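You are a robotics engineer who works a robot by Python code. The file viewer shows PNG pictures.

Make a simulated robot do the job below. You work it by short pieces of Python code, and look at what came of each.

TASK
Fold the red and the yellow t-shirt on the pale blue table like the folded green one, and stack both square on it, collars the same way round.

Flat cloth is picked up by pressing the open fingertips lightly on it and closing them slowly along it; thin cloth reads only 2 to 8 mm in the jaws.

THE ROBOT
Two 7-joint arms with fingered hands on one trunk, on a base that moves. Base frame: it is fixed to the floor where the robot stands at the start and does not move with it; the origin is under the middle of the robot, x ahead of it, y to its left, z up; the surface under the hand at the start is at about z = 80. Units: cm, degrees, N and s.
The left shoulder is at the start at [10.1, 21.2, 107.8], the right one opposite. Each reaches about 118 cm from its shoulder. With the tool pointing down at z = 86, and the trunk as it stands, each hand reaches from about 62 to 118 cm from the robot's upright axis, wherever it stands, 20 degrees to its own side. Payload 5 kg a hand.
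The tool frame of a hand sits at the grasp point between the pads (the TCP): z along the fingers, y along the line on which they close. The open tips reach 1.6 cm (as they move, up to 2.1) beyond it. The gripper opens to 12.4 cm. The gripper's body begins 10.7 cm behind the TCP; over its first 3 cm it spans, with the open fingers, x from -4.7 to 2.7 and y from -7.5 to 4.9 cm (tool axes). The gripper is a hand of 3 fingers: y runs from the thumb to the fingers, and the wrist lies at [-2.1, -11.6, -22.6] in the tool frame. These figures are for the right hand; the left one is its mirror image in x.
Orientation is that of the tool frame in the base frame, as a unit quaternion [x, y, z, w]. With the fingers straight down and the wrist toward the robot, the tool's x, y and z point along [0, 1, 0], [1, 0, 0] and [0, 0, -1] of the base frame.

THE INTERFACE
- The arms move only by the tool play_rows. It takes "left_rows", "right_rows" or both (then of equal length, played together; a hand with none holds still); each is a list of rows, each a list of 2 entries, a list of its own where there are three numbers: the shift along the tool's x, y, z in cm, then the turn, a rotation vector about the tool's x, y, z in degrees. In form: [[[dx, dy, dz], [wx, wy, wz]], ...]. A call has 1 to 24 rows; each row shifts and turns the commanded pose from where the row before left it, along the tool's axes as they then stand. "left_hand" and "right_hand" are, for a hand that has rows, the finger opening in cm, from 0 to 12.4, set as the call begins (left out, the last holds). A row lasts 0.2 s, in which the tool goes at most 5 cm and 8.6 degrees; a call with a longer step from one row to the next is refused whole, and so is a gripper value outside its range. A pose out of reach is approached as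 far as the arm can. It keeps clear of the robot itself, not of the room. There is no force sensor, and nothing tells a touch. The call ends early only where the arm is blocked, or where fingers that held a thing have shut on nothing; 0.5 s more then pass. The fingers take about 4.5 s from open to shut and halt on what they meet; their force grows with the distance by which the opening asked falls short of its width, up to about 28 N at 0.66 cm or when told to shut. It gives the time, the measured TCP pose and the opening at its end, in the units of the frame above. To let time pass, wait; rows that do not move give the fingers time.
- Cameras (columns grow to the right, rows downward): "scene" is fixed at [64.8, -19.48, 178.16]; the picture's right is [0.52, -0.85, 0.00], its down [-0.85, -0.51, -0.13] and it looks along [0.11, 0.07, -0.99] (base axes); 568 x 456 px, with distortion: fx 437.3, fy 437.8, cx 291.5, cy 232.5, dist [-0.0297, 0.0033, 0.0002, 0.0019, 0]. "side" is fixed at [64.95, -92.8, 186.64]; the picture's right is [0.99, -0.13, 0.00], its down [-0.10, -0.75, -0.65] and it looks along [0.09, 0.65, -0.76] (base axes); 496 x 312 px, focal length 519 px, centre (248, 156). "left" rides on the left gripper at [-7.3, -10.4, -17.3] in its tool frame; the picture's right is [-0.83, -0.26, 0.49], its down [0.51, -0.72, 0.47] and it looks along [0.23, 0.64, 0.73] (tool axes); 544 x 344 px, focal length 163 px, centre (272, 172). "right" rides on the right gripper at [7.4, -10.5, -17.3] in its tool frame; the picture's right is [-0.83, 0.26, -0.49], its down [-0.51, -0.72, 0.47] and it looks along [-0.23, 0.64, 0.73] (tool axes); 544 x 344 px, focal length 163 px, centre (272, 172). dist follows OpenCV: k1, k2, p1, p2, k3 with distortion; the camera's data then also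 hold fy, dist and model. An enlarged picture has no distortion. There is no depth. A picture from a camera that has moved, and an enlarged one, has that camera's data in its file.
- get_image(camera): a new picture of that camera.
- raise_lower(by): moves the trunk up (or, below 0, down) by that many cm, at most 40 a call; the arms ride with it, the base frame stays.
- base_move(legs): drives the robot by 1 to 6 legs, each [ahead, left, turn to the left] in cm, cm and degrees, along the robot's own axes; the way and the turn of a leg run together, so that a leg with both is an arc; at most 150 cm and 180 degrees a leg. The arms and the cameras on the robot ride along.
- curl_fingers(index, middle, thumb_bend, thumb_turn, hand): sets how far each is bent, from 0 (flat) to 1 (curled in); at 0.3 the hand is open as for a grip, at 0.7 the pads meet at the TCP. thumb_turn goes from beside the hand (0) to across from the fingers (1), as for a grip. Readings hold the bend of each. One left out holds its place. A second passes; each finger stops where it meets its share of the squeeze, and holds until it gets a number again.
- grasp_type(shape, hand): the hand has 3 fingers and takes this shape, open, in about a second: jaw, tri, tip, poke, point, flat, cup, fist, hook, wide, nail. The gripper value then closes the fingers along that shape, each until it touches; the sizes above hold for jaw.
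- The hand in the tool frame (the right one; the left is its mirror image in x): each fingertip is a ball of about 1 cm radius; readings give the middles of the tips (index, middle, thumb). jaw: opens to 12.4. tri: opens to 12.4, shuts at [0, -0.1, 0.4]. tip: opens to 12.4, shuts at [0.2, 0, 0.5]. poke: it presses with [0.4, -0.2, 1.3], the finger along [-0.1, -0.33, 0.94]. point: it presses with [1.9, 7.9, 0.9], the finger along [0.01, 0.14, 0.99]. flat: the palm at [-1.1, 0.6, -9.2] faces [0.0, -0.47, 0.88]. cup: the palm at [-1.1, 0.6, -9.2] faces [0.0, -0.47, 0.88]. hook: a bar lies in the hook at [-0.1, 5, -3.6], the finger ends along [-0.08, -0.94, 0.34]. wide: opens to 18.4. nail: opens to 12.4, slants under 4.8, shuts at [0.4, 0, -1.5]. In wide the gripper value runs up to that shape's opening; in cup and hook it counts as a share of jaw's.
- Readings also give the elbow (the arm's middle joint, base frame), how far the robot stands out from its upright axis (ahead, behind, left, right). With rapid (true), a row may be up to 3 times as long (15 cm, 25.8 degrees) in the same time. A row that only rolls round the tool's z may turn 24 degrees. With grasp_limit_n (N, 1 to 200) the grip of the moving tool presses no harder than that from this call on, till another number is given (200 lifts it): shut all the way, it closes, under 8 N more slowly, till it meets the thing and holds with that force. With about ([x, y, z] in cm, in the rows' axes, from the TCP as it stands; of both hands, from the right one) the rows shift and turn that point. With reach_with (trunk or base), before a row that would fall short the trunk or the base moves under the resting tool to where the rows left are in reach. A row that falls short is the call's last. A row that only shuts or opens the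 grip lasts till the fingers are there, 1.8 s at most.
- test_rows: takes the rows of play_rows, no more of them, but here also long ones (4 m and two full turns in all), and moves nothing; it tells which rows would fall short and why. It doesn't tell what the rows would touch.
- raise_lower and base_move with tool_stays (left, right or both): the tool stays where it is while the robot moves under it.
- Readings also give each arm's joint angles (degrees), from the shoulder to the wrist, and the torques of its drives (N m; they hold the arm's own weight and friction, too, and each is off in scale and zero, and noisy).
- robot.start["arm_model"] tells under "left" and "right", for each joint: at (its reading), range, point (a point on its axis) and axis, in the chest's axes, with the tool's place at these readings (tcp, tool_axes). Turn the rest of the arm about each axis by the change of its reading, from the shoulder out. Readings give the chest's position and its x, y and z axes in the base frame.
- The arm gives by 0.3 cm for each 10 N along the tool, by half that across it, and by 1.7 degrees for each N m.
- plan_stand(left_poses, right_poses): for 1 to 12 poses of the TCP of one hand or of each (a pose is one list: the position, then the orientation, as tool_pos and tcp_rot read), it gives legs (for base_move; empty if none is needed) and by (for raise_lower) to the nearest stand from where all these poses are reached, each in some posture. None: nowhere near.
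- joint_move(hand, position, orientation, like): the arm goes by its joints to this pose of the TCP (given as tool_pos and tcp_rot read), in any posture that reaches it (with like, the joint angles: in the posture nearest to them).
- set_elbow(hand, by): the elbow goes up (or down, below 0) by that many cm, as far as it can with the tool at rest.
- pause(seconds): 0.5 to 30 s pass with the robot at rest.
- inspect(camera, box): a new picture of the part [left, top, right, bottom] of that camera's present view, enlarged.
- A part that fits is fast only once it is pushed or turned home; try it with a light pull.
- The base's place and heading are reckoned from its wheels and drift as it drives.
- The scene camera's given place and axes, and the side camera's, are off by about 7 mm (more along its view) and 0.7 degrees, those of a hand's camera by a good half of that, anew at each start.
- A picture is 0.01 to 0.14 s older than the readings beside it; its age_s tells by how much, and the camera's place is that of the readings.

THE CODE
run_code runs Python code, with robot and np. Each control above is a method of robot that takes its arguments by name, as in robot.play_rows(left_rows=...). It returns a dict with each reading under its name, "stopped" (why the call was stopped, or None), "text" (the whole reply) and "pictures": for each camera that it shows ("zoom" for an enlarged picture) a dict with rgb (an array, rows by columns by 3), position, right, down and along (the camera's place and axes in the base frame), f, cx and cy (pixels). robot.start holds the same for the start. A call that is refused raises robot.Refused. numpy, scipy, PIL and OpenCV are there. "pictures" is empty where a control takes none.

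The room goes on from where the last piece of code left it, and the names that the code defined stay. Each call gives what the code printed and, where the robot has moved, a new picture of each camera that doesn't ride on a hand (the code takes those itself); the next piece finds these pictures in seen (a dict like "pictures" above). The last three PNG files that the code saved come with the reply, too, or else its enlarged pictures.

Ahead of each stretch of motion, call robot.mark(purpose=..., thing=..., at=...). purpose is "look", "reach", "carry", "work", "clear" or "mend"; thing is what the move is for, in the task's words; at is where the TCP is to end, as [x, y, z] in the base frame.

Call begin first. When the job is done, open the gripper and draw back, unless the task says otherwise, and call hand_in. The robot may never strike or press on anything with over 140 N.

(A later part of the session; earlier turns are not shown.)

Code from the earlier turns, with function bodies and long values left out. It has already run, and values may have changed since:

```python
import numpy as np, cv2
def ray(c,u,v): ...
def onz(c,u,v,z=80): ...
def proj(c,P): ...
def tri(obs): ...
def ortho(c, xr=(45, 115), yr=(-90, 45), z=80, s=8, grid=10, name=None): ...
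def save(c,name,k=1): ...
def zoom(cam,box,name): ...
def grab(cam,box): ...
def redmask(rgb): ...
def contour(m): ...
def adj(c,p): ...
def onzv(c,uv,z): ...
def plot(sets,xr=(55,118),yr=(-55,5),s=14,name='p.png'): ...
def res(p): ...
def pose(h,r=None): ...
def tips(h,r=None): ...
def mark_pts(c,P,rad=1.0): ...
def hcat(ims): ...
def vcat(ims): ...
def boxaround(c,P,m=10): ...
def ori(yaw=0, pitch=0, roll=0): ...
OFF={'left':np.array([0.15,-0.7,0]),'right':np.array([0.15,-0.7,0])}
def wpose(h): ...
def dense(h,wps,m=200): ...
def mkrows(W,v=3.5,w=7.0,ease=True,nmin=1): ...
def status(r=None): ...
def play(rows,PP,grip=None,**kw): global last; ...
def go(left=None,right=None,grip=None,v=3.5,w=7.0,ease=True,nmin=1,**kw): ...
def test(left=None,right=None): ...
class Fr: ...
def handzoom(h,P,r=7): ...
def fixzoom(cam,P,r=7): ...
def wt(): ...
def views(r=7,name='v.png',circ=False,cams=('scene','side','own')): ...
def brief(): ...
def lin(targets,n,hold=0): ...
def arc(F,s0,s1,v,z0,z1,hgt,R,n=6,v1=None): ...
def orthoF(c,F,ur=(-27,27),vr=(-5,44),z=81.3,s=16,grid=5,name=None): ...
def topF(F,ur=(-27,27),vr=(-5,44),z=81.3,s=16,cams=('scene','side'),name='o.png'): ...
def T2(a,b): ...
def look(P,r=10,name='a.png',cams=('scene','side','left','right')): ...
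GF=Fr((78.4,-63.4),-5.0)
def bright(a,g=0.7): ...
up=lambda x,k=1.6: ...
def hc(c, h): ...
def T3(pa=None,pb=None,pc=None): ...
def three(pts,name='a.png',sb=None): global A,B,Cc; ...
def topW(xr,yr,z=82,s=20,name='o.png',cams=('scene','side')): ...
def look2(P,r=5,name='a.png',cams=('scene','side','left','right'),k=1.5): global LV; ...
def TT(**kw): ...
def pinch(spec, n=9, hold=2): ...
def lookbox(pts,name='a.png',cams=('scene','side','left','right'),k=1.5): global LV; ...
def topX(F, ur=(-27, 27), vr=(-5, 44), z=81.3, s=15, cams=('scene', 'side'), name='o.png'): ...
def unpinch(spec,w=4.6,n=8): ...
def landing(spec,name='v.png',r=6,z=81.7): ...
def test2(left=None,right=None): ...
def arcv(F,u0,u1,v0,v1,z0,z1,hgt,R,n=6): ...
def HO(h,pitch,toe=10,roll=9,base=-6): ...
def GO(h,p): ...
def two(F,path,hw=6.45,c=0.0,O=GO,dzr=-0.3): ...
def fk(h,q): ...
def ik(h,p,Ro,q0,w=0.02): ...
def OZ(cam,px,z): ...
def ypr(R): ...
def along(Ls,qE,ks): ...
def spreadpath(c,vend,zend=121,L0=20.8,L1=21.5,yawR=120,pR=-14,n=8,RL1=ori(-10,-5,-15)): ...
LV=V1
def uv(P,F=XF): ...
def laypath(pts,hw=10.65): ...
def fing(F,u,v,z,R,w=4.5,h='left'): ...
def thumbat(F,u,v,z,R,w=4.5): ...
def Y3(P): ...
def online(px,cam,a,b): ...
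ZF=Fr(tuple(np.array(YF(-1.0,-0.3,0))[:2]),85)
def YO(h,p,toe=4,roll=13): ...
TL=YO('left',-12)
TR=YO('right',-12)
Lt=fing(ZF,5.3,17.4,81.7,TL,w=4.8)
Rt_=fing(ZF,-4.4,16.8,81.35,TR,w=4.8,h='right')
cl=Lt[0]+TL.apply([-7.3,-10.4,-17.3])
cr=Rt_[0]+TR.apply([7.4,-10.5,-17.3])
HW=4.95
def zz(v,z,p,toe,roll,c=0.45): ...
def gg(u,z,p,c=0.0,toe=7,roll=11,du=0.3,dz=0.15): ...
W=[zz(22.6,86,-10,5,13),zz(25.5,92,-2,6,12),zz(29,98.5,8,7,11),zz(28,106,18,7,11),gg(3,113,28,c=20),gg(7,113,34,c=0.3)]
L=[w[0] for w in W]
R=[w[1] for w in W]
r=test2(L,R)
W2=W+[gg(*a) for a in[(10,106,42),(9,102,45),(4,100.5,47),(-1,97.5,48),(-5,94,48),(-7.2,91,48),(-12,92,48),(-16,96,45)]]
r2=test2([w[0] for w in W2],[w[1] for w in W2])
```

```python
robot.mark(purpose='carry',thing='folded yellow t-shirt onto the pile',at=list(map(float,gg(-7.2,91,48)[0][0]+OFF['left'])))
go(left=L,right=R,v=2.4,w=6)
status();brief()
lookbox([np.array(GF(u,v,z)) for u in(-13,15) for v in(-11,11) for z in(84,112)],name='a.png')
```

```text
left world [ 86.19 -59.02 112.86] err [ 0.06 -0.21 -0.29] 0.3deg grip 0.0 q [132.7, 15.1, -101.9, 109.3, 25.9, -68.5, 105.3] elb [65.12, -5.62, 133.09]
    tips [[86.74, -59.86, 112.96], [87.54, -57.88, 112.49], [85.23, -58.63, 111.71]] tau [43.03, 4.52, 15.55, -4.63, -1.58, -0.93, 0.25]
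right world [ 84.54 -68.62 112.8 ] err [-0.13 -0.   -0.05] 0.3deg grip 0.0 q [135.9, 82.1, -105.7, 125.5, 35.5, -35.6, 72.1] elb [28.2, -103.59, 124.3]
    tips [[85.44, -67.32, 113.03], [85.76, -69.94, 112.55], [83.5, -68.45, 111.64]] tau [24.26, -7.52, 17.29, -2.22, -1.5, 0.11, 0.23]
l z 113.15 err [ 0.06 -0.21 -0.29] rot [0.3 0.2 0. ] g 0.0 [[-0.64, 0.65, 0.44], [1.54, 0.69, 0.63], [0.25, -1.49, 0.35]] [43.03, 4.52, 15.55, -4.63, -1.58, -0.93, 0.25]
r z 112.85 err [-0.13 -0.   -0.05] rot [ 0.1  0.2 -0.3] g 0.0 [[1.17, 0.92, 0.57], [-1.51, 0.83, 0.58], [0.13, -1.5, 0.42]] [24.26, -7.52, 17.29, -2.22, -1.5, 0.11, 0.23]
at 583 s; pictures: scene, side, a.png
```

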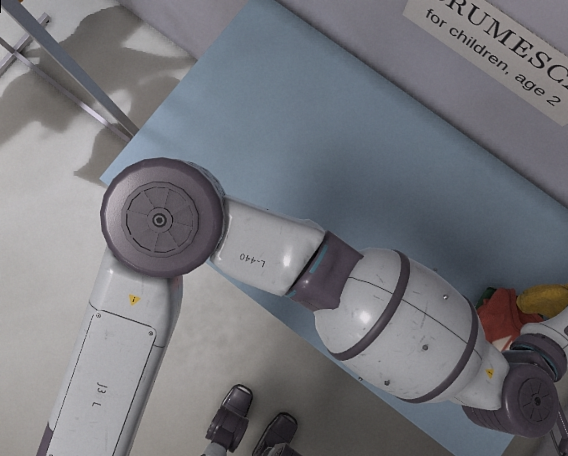

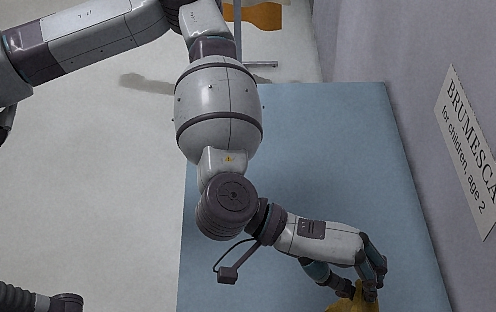

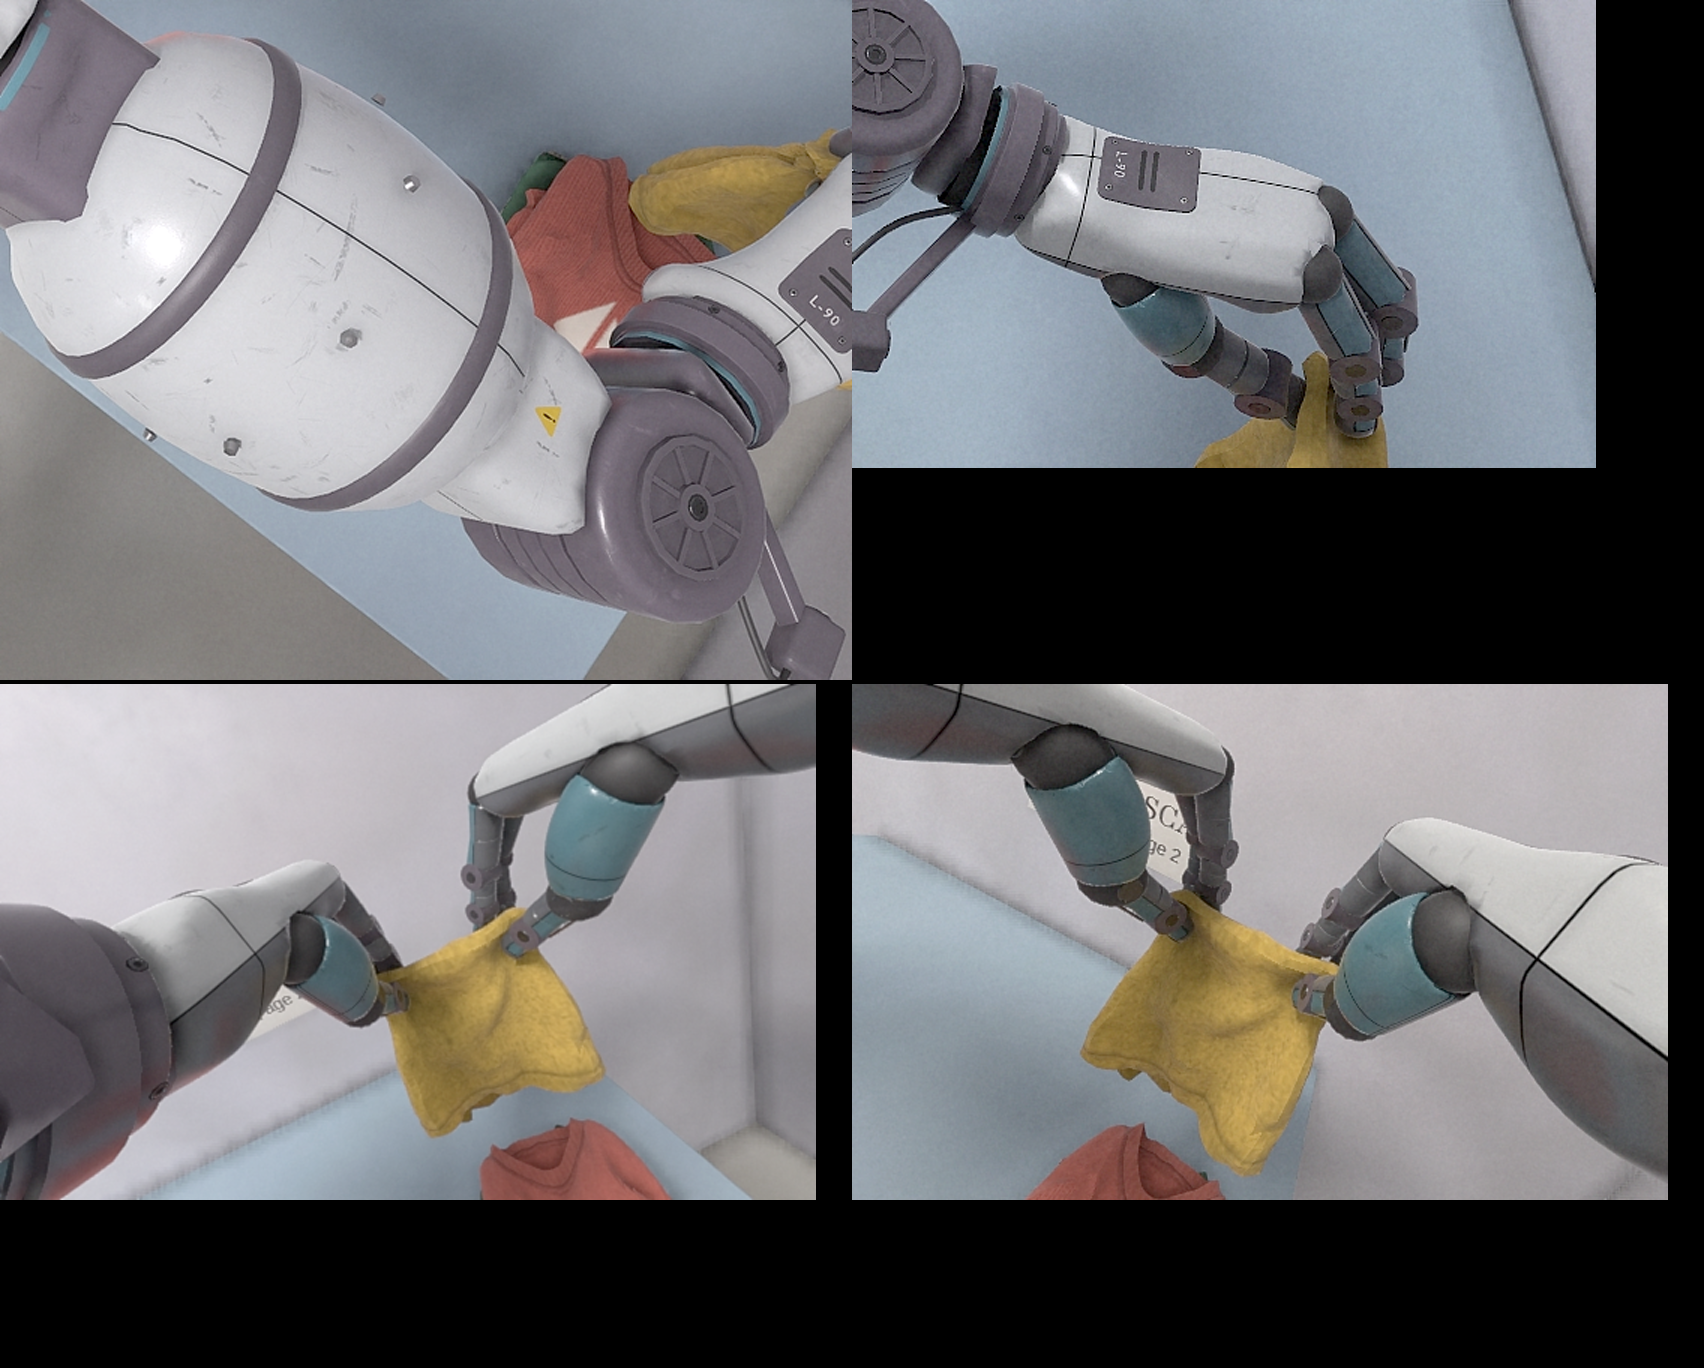

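```python
def G3(t): P=t[0] if isinstance(t,tuple) else t;return [float(x) for x in uv(P,GF)]+[round(float(P[2]),1)],(t[1] if isinstance(t,tuple) else None)
lookbox([np.array(GF(u,v,z)) for u in(2,13) for v in(-10,10) for z in(86,102)],name='a.png',cams=('scene','left','right'))
V1=LV
lookbox([np.array(GF(u,v,z)) for u in(-13,12) for v in(-10,10) for z in(83,89)],name='b.png',cams=('scene','left','right'))
V2=LV
```

```text
at 583 s; pictures: a.png, b.png
```

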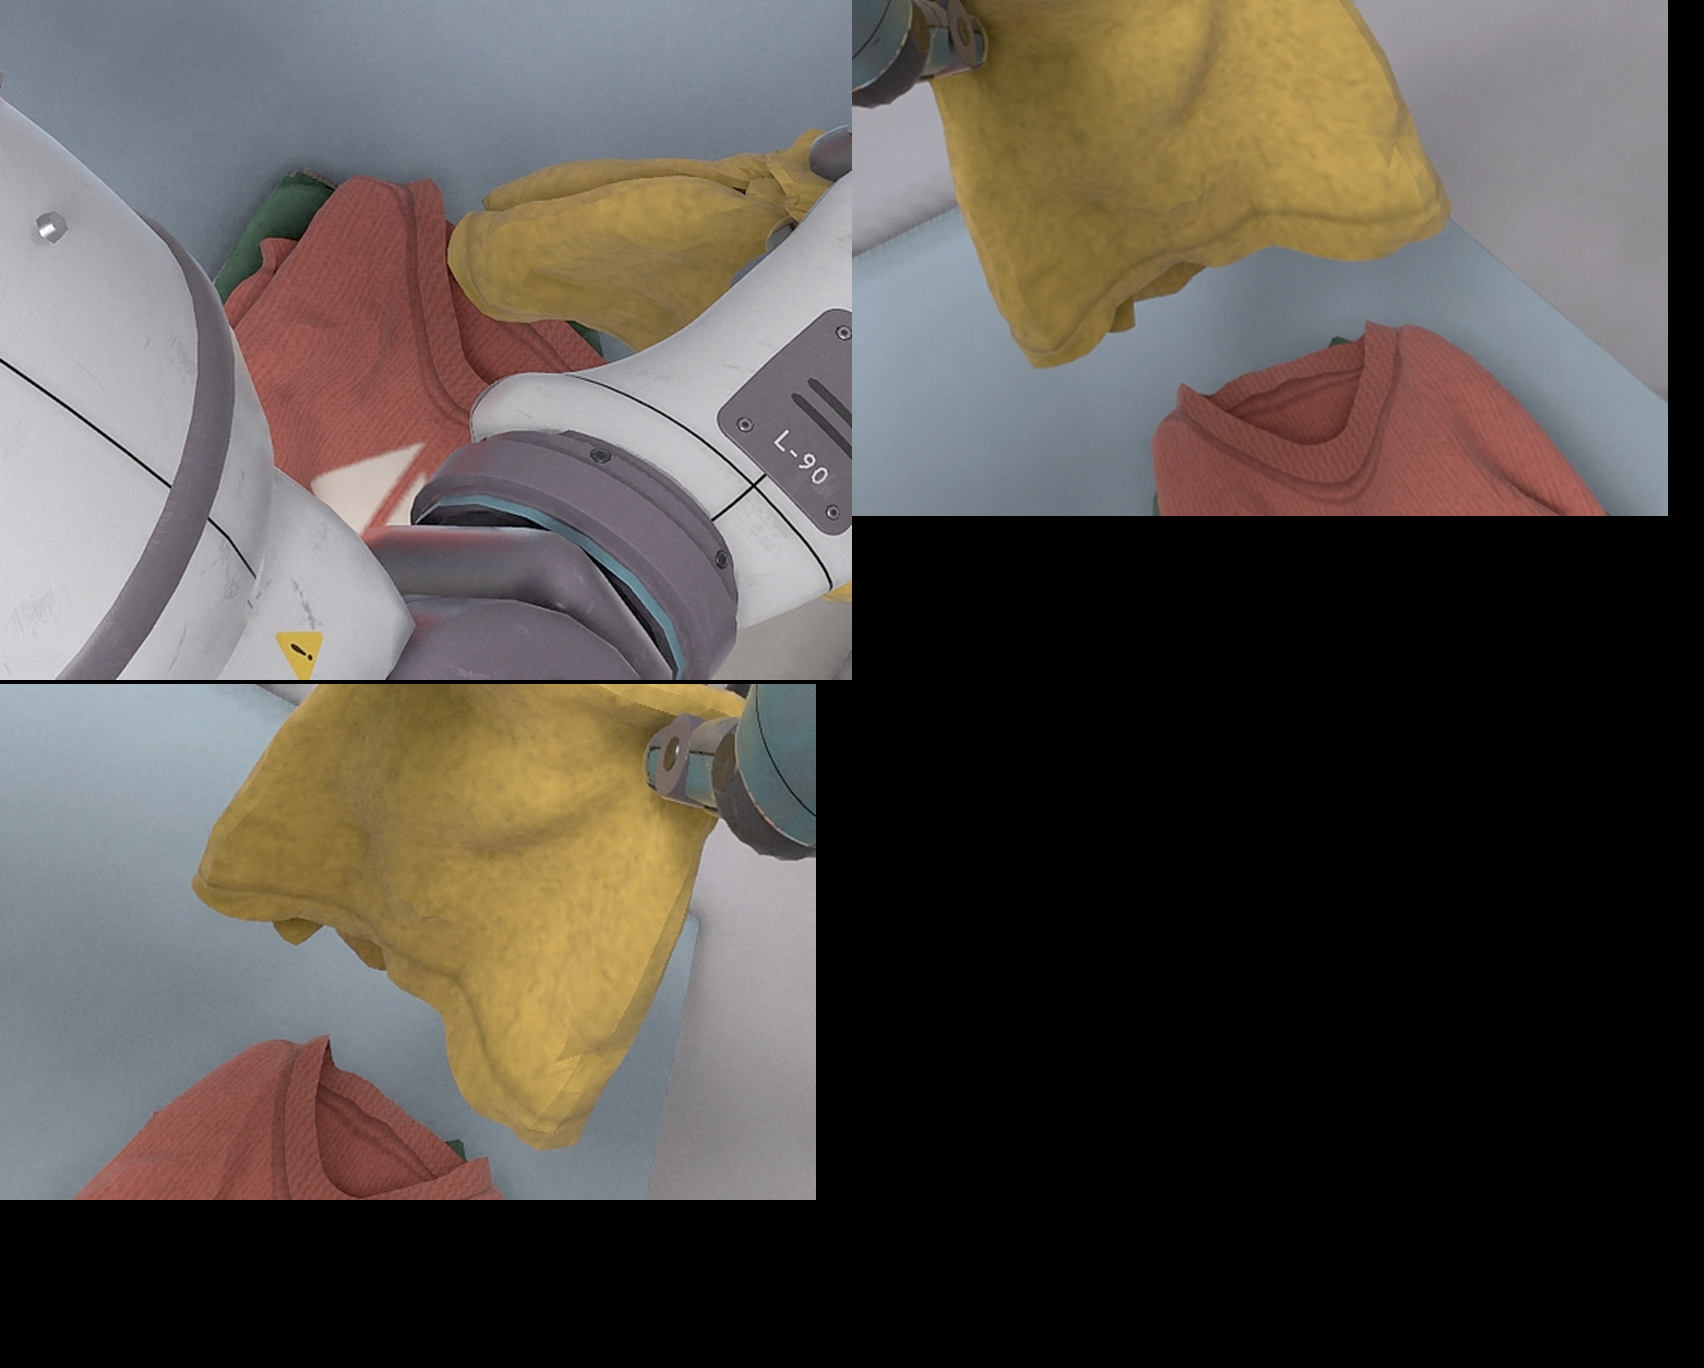

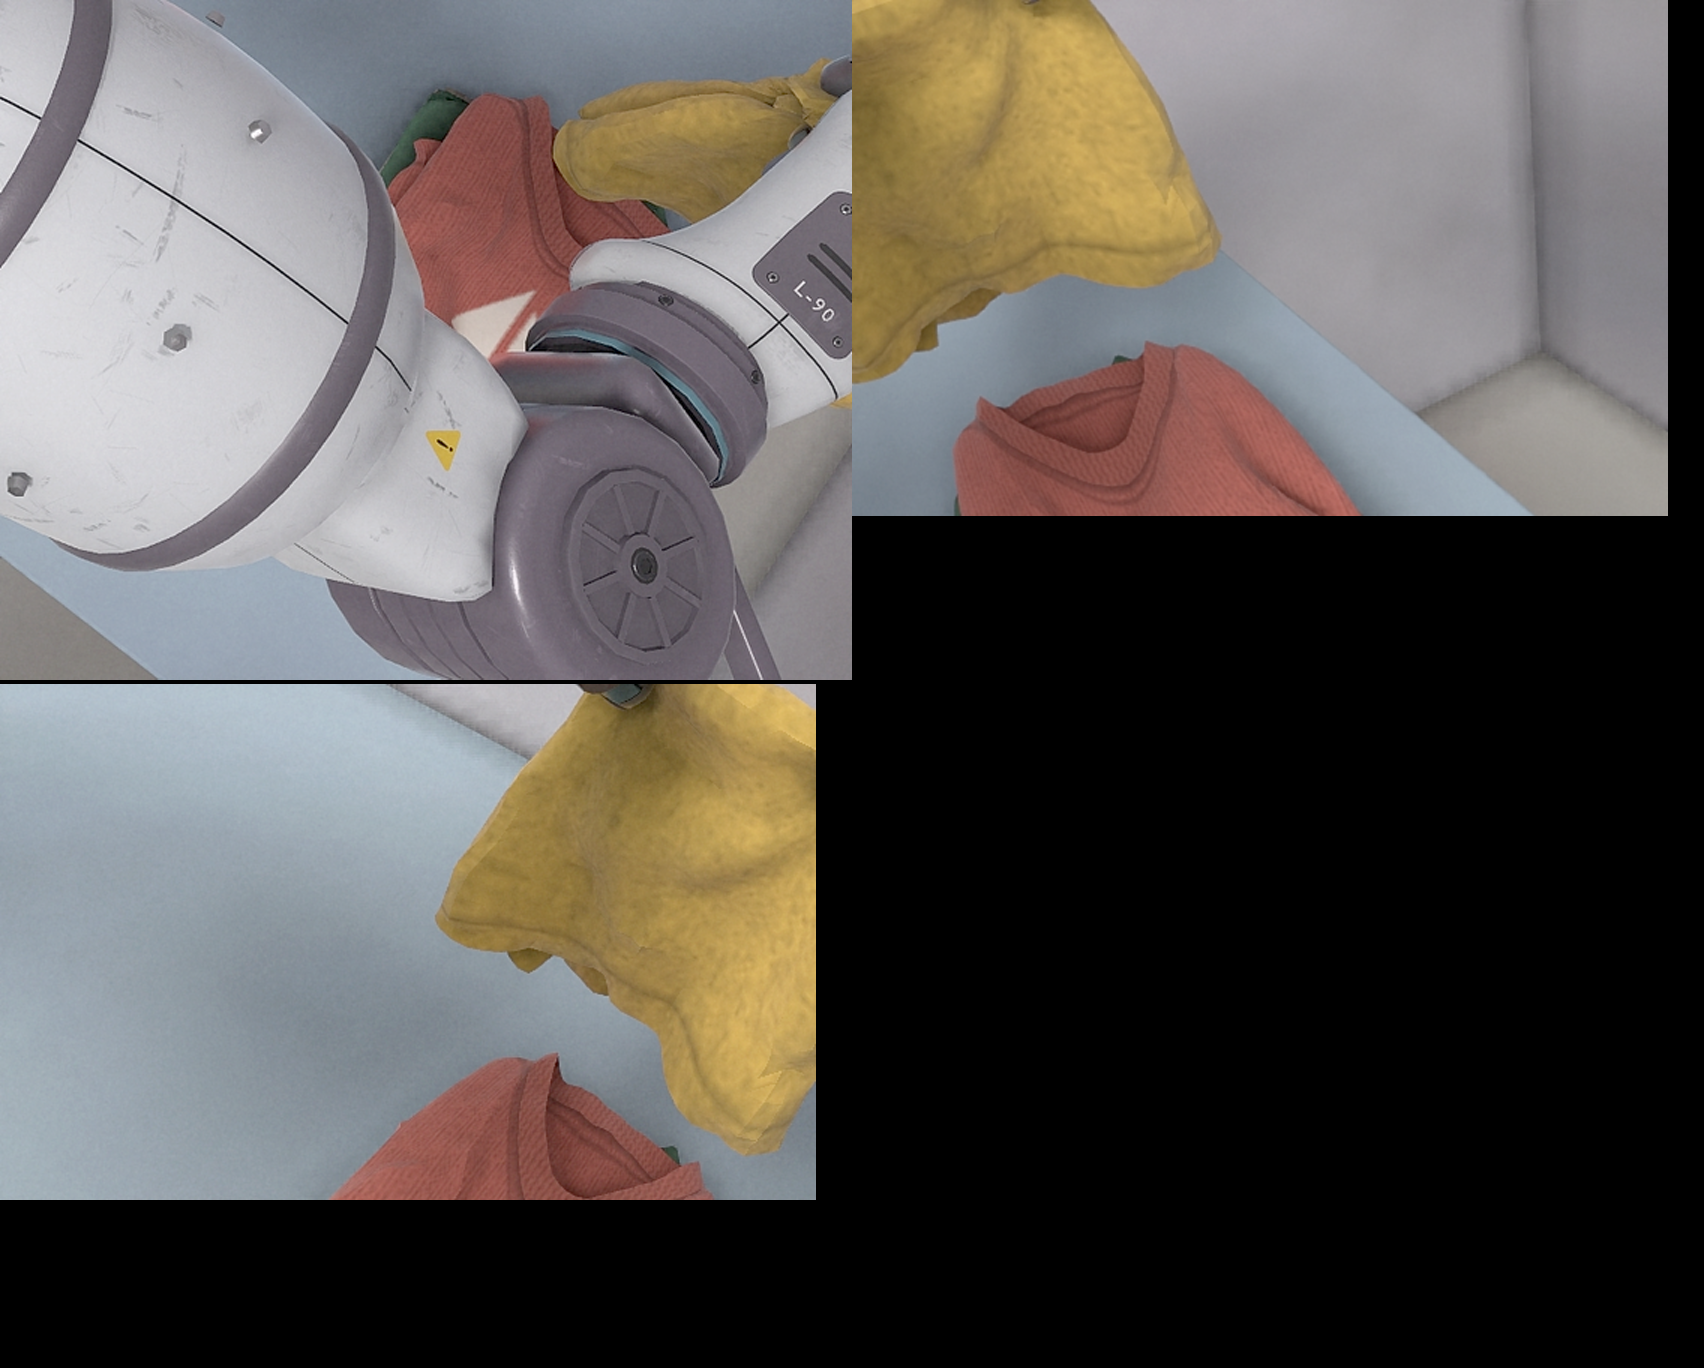

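```python
LV=V1
print('hem L',G3(TT(scene=(452,235),left=(1035,366),right=(195,885))))
print('hem R',G3(TT(left=(1445,225),right=(570,1148))))
print('hem mid',G3(TT(left=(1275,247),right=(442,1012))))
print('collar tip L',G3(TT(left=(1130,331),right=(297,944))))
print('red tip L',G3(TT(scene=(432,180),left=(1183,384),right=(329,1036))))
print('red tip R',G3(TT(left=(1367,322),right=(487,1158))))
print('red V',G3(TT(left=(1325,443),right=(345,1197))))
print('green tip R',G3(TT(scene=(600,333),left=(1335,338),right=(460,1140))))
print('shoulder L',G3(OZ('scene',(484,203),98.5)))
print([G3(p)[0] for h in('left','right') for p in tips(h)-OFF[h]])
```

```text
hem L ([4.6, 8.6, 99.1], [[-4.2, 7.6], [-5.9, 15.9], [23.3, -10.5]])
hem R ([2.0, -7.1, 99.7], [[10.4, 9.7], [3.6, -13.8]])
hem mid ([2.1, -1.3, 102.2], [[8.5, 10.4], [5.1, -12.4]])
collar tip L ([2.5, 4.1, 101.2], [[7.1, 11.3], [6.6, -11.6]])
red tip L ([10.3, 4.0, 84.8], [[3.8, 3.2], [-2.4, 14.4], [11.4, -7.3]])
red tip R ([5.9, -5.3, 90.3], [[8.8, 9.6], [3.9, -12.6]])
red V ([2.9, -0.8, 90.4], [[11.3, 14.1], [6.8, -17.1]])
green tip R ([9.4, -4.5, 84.1], [[3.0, 3.1], [1.1, 12.4], [8.3, -9.4]])
shoulder L ([6.6, 8.1, 98.5], None)
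[[8.0, 4.2, 113.0], [8.6, 6.3, 112.5], [6.4, 5.3, 111.7], [7.4, -3.3, 113.0], [7.9, -5.9, 112.6], [5.5, -4.6, 111.6]]
at 583 s; pictures: none, as the robot has not moved
```

```python
C=-0.2
W=[gg(11,107,44,C),gg(11.8,102,48,C),gg(10.5,99.8,48,C),gg(6,99.0,48,C),gg(2.5,97.9,48,C)]
L=[w[0] for w in W];R=[w[1] for w in W]
r=test2(L,R)
if 'every row is in reach' in r['text']:
    go(left=L,right=R,v=1.7,w=5)
    brief()
    lookbox([np.array(GF(u,v,z)) for u in(-2,14) for v in(-10,10) for z in(83,96)],name='a.png',cams=('scene','left','right'))
```

```text
every row is in reach
left fingertips at the last pose, as now bent (base frame): [[83.0, -60.5, 98.1], [83.8, -58.6, 97.7], [81.8, -59.4, 96.4]]
right fingertips at the last pose, as now bent (base frame): [[81.0, -68.1, 98.1], [81.4, -70.7, 97.7], [79.4, -69.1, 96.4]]
l z 98.05 err [-0.01 -0.06 -0.3 ] rot [0.  0.4 0.3] g 0.0 [[-0.39, 0.65, 0.52], [1.51, 0.83, 0.57], [0.25, -1.49, 0.35]] [41.94, 1.77, 14.29, 0.12, -1.31, -1.54, 0.18]
r z 97.75 err [-0.1   0.   -0.11] rot [-0.3 -0.1  0.1] g 0.0 [[1.17, 0.92, 0.57], [-1.51, 0.83, 0.58], [0.13, -1.5, 0.42]] [20.1, 11.92, 15.08, 2.51, -1.22, -1.51, 0.15]
at 587 s; pictures: scene, side, a.png
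```

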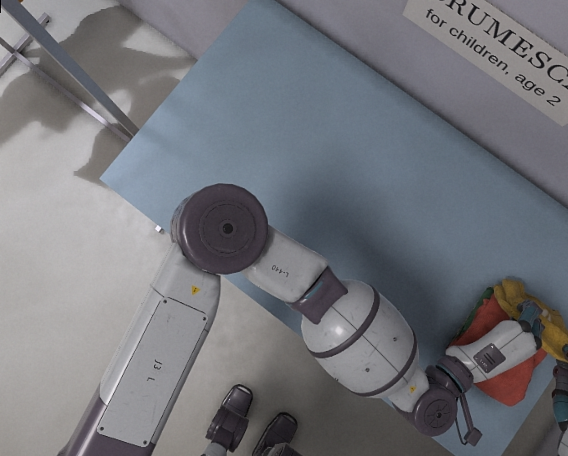

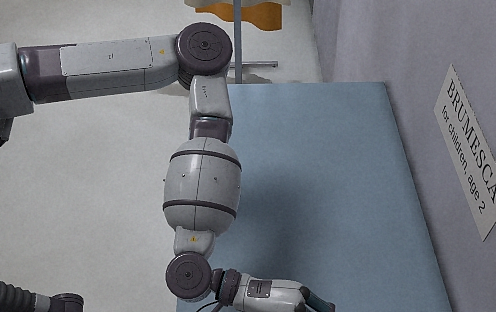

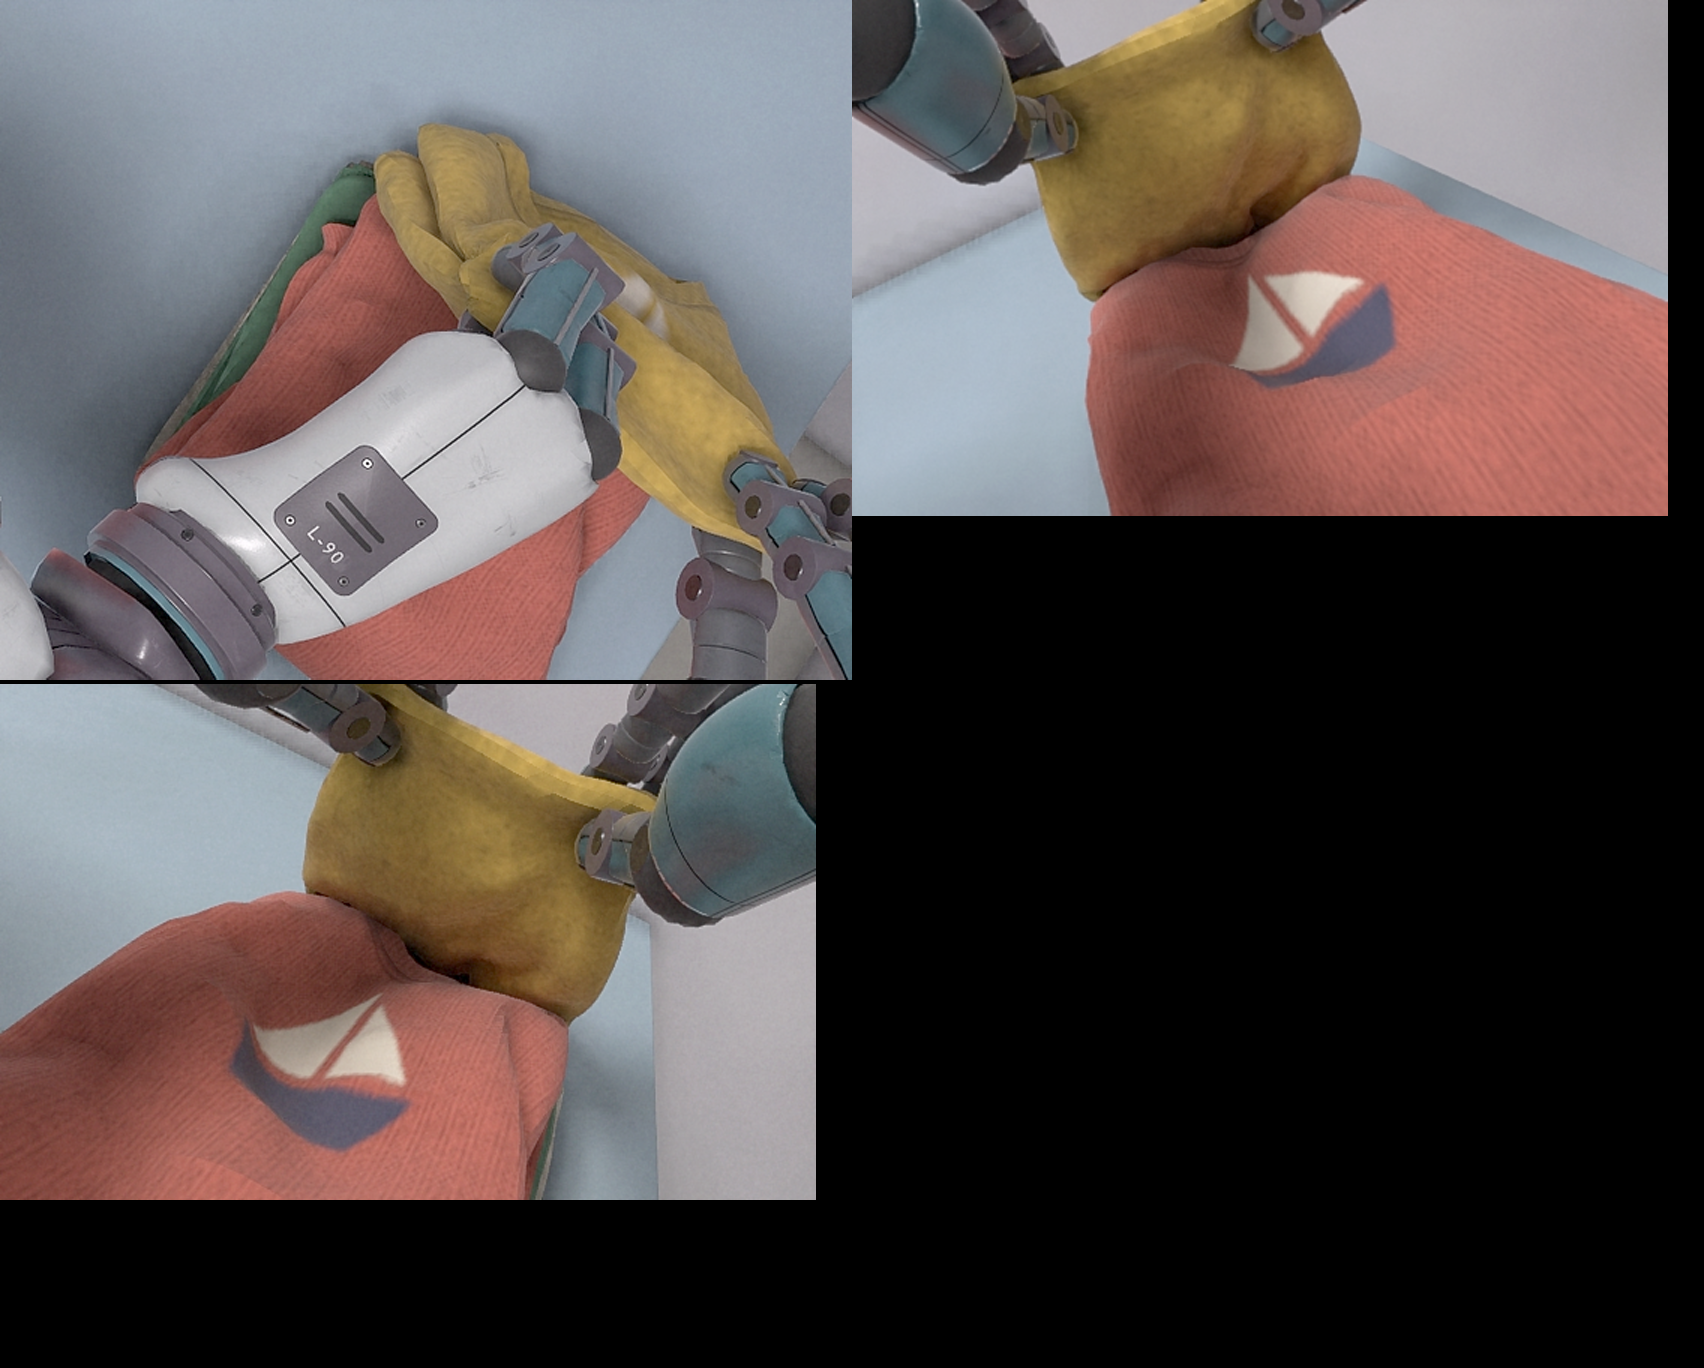

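```python
W=[gg(-1.5,96.2,48,C),gg(-4.8,93.8,48,C),gg(-6.8,91.6,48,C)]
L=[w[0] for w in W];R=[w[1] for w in W]
r=test2(L,R)
if 'every row is in reach' in r['text']:
    go(left=L,right=R,v=1.4,w=5)
    brief();status()
    lookbox([np.array(GF(u,v,z)) for u in(-12,14) for v in(-10,10) for z in(83,93)],name='a.png',cams=('scene','left','right'))
    topF(GF,(-16,16),(-16,16),89.5,24,cams=('scene',))
```

```text
every row is in reach
left fingertips at the last pose, as now bent (base frame): [[73.8, -59.5, 91.7], [74.6, -57.7, 91.5], [72.5, -58.5, 90.1]]
right fingertips at the last pose, as now bent (base frame): [[71.7, -67.3, 91.8], [72.1, -69.9, 91.4], [70.1, -68.4, 90.0]]
l z 91.75 err [ 0.06 -0.04 -0.28] rot [0.  0.4 0.3] g 0.0 [[-0.39, 0.65, 0.52], [1.51, 0.83, 0.57], [0.25, -1.49, 0.35]] [37.17, -0.13, 12.99, 3.66, -1.59, -1.17, 0.27]
r z 91.45 err [-0.05 -0.03  0.  ] rot [-0.3 -0.   0.3] g 0.0 [[1.17, 0.92, 0.57], [-1.51, 0.83, 0.58], [0.13, -1.5, 0.42]] [13.82, 14.33, 12.46, 4.32, -1.23, -1.73, 0.11]
left world [ 72.4  -58.14  91.47] err [ 0.06 -0.04 -0.28] 0.5deg grip 0.0 q [105.3, 12.5, -112.4, 119.9, -19.4, -91.7, 111.5] elb [65.11, -7.62, 110.0]
    tips [[73.04, -58.77, 91.66], [73.84, -57.04, 91.53], [71.75, -57.81, 90.1]] tau [37.17, -0.13, 12.99, 3.66, -1.59, -1.17, 0.27]
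right world [ 70.83 -67.94  91.45] err [-0.05 -0.03  0.  ] 0.4deg grip 0.0 q [97.7, 89.0, -110.5, 134.6, -54.2, -46.9, 132.3] elb [21.88, -104.39, 119.49]
    tips [[71.65, -66.66, 91.92], [72.06, -69.27, 91.49], [70.11, -67.75, 90.07]] tau [13.82, 14.33, 12.46, 4.32, -1.23, -1.73, 0.11]
at 592 s; pictures: scene, side, a.png, o.png
```

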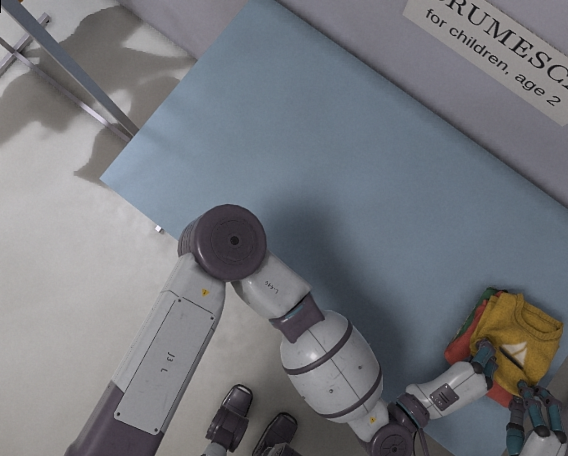

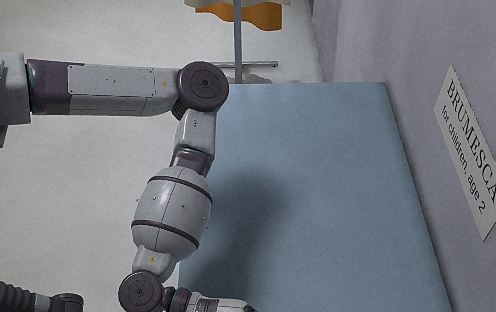

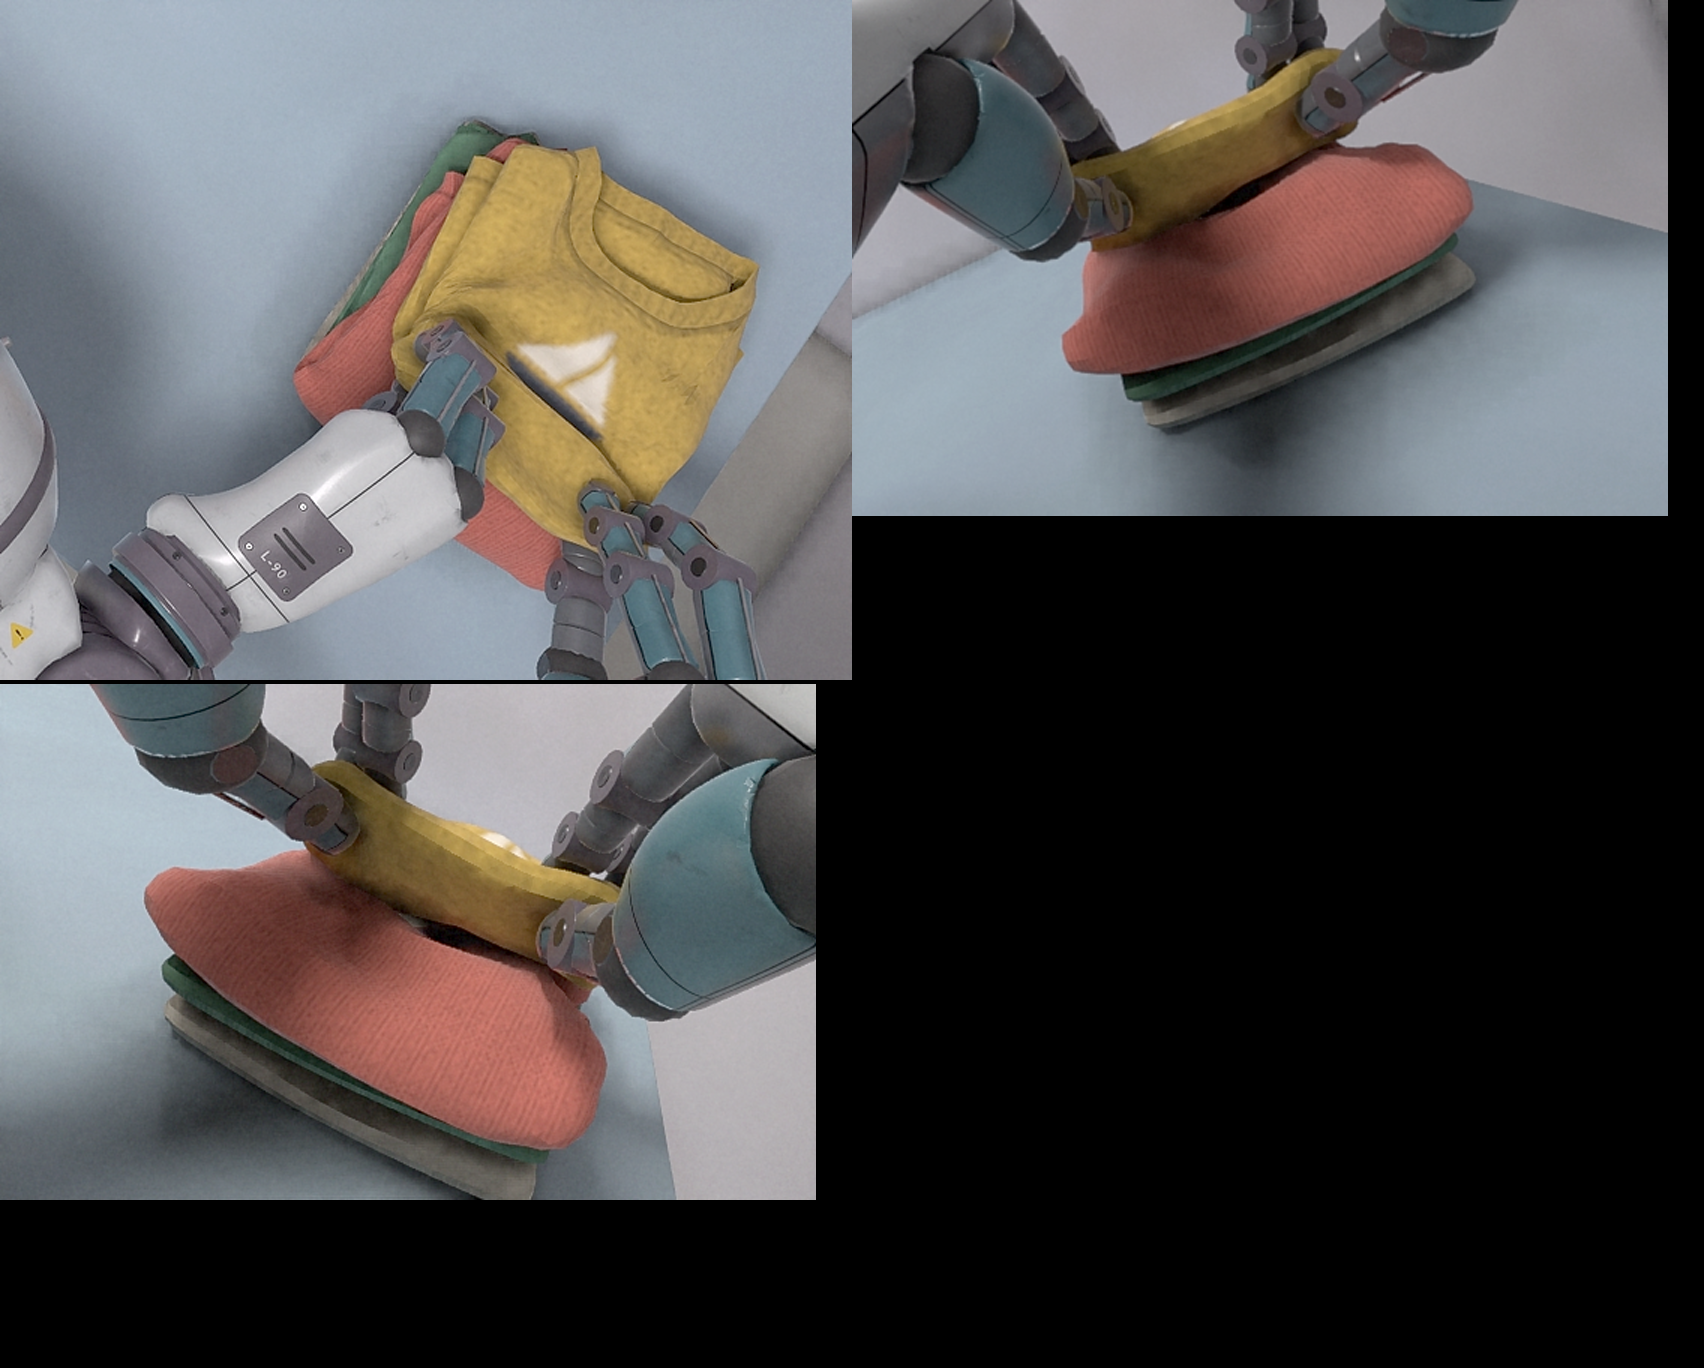

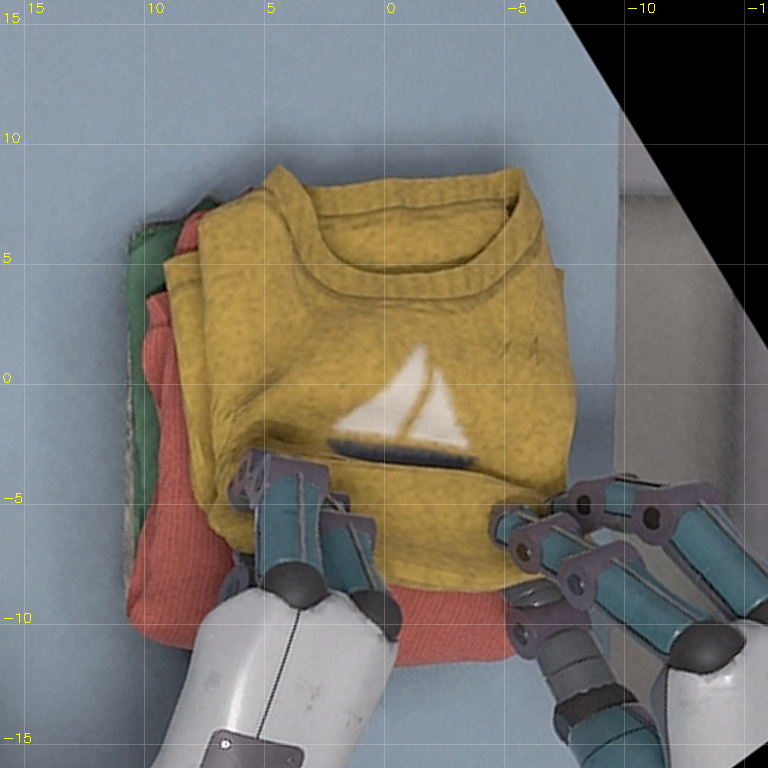

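```python
W0=gg(-7.3,91.2,50,C);W1=gg(-6.9,91.9,50,C)
W=[gg(-9.5,91.8,50,C),gg(-12.3,91.9,48,C),gg(-13.2,94.5,42,C),gg(-12.5,100,30,C)]
allw=[W0,W1]+W
r=test2([w[0] for w in allw],[w[1] for w in allw])
if 'every row is in reach' in r['text']:
    go(left=[W0[0]],right=[W0[1]],v=0.6)
    robot.mark(purpose='clear',thing='folded yellow t-shirt',at=list(map(float,W[-1][0][0]+OFF['left'])))
    play(*lin({'left':W1[0],'right':W1[1]},7),grip={'left':3.2,'right':3.2})
    go(left=[w[0] for w in W],right=[w[1] for w in W],v=1.4,w=5)
    brief();status()
    lookbox([np.array(GF(u,v,z)) for u in(-12,14) for v in(-10,10) for z in(82,92)],name='a.png',cams=('scene','left','right'))
    topF(GF,(-16,16),(-16,16),89.5,24,cams=('scene',))
```

```text
right hand would fall short: row 6 (row 6: joint 4 at its end (1 is at the shoulder); short by 5.6 cm and 12.0 degrees; the last pose is in reach with the trunk moved by 5.0 cm; with reach_with the robot looks for a place from which the rows are in reach)
left fingertips at the last pose, as now bent (base frame): [[68.1, -59.1, 99.9], [68.8, -57.3, 99.5], [66.4, -58.1, 98.8]]
right fingertips at the last pose, as now bent (base frame): [[66.1, -66.7, 99.9], [66.4, -69.4, 99.4], [64.1, -67.8, 98.7]]
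at 595 s; pictures: scene, side
```

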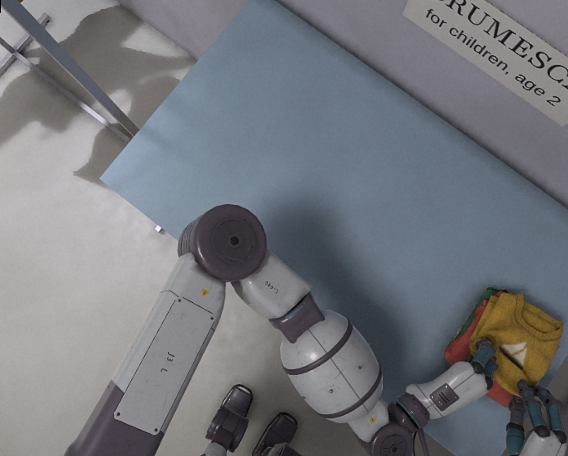

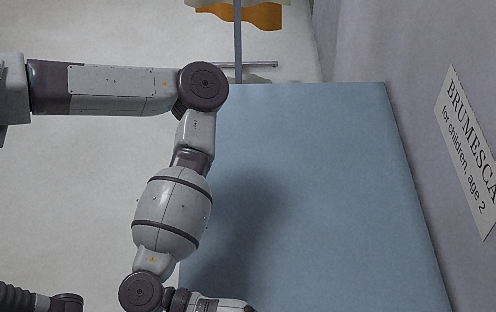

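```python
W=[gg(-9.5,91.8,50,C),gg(-12.3,91.9,48,C),gg(-12.8,93.8,44,C),(gg(-10,97.5,32,10)[0],gg(-9,97.5,36,-7)[1])]
allw=[W0,W1]+W
r=test2([w[0] for w in allw],[w[1] for w in allw])
if 'every row is in reach' in r['text']:
    go(left=[W0[0]],right=[W0[1]],v=0.6)
    robot.mark(purpose='clear',thing='folded yellow t-shirt',at=list(map(float,W[-1][0][0]+OFF['left'])))
    play(*lin({'left':W1[0],'right':W1[1]},7),grip={'left':3.2,'right':3.2})
    go(left=[w[0] for w in W],right=[w[1] for w in W],v=1.5,w=5)
    brief();status()
    lookbox([np.array(GF(u,v,z)) for u in(-12,14) for v in(-10,10) for z in(82,92)],name='a.png',cams=('scene','left','right'))
    topF(GF,(-16,16),(-16,16),89.5,24,cams=('scene',))
```

```text
every row is in reach
left fingertips at the last pose, as now bent (base frame): [[71.5, -49.2, 97.5], [72.2, -47.3, 97.2], [69.8, -48.1, 96.3]]
right fingertips at the last pose, as now bent (base frame): [[69.0, -73.8, 97.5], [69.3, -76.5, 97.0], [67.1, -74.9, 96.1]]
l z 97.65 err [ 0.   -0.09 -0.21] rot [-0.   0.2  0.3] g 3.28 [[-0.93, 2.47, 0.5], [1.6, 2.57, 0.4], [0.04, -2.59, 0.22]] [35.48, 0.48, 12.9, 3.77, -1.65, -0.32, 0.33]
r z 97.35 err [-0.13  0.09 -0.08] rot [-0.2  0.   0. ] g 3.28 [[0.93, 2.62, 0.55], [-1.62, 2.56, 0.46], [0.02, -2.67, 0.33]] [7.56, 13.81, 14.0, 3.46, -1.08, -0.91, 0.25]
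left world [ 70.04 -47.75  97.44] err [ 0.   -0.09 -0.21] 0.3deg grip 3.28 q [106.9, 28.5, -98.8, 135.5, 2.7, -86.7, 101.1] elb [62.19, 5.01, 112.81]
    tips [[72.04, -49.22, 98.48], [72.84, -46.83, 98.22], [68.01, -47.31, 95.88]] tau [35.48, 0.48, 12.9, 3.77, -1.65, -0.32, 0.33]
right world [ 67.96 -74.4   97.27] err [-0.13  0.09 -0.08] 0.2deg grip 3.28 q [98.6, 103.3, -96.3, 137.8, -22.3, -24.6, 113.1] elb [11.21, -103.9, 124.3]
    tips [[70.25, -73.3, 98.53], [70.53, -75.82, 98.17], [65.99, -74.38, 95.43]] tau [7.56, 13.81, 14.0, 3.46, -1.08, -0.91, 0.25]
at 605 s; pictures: scene, side, a.png, o.png
```

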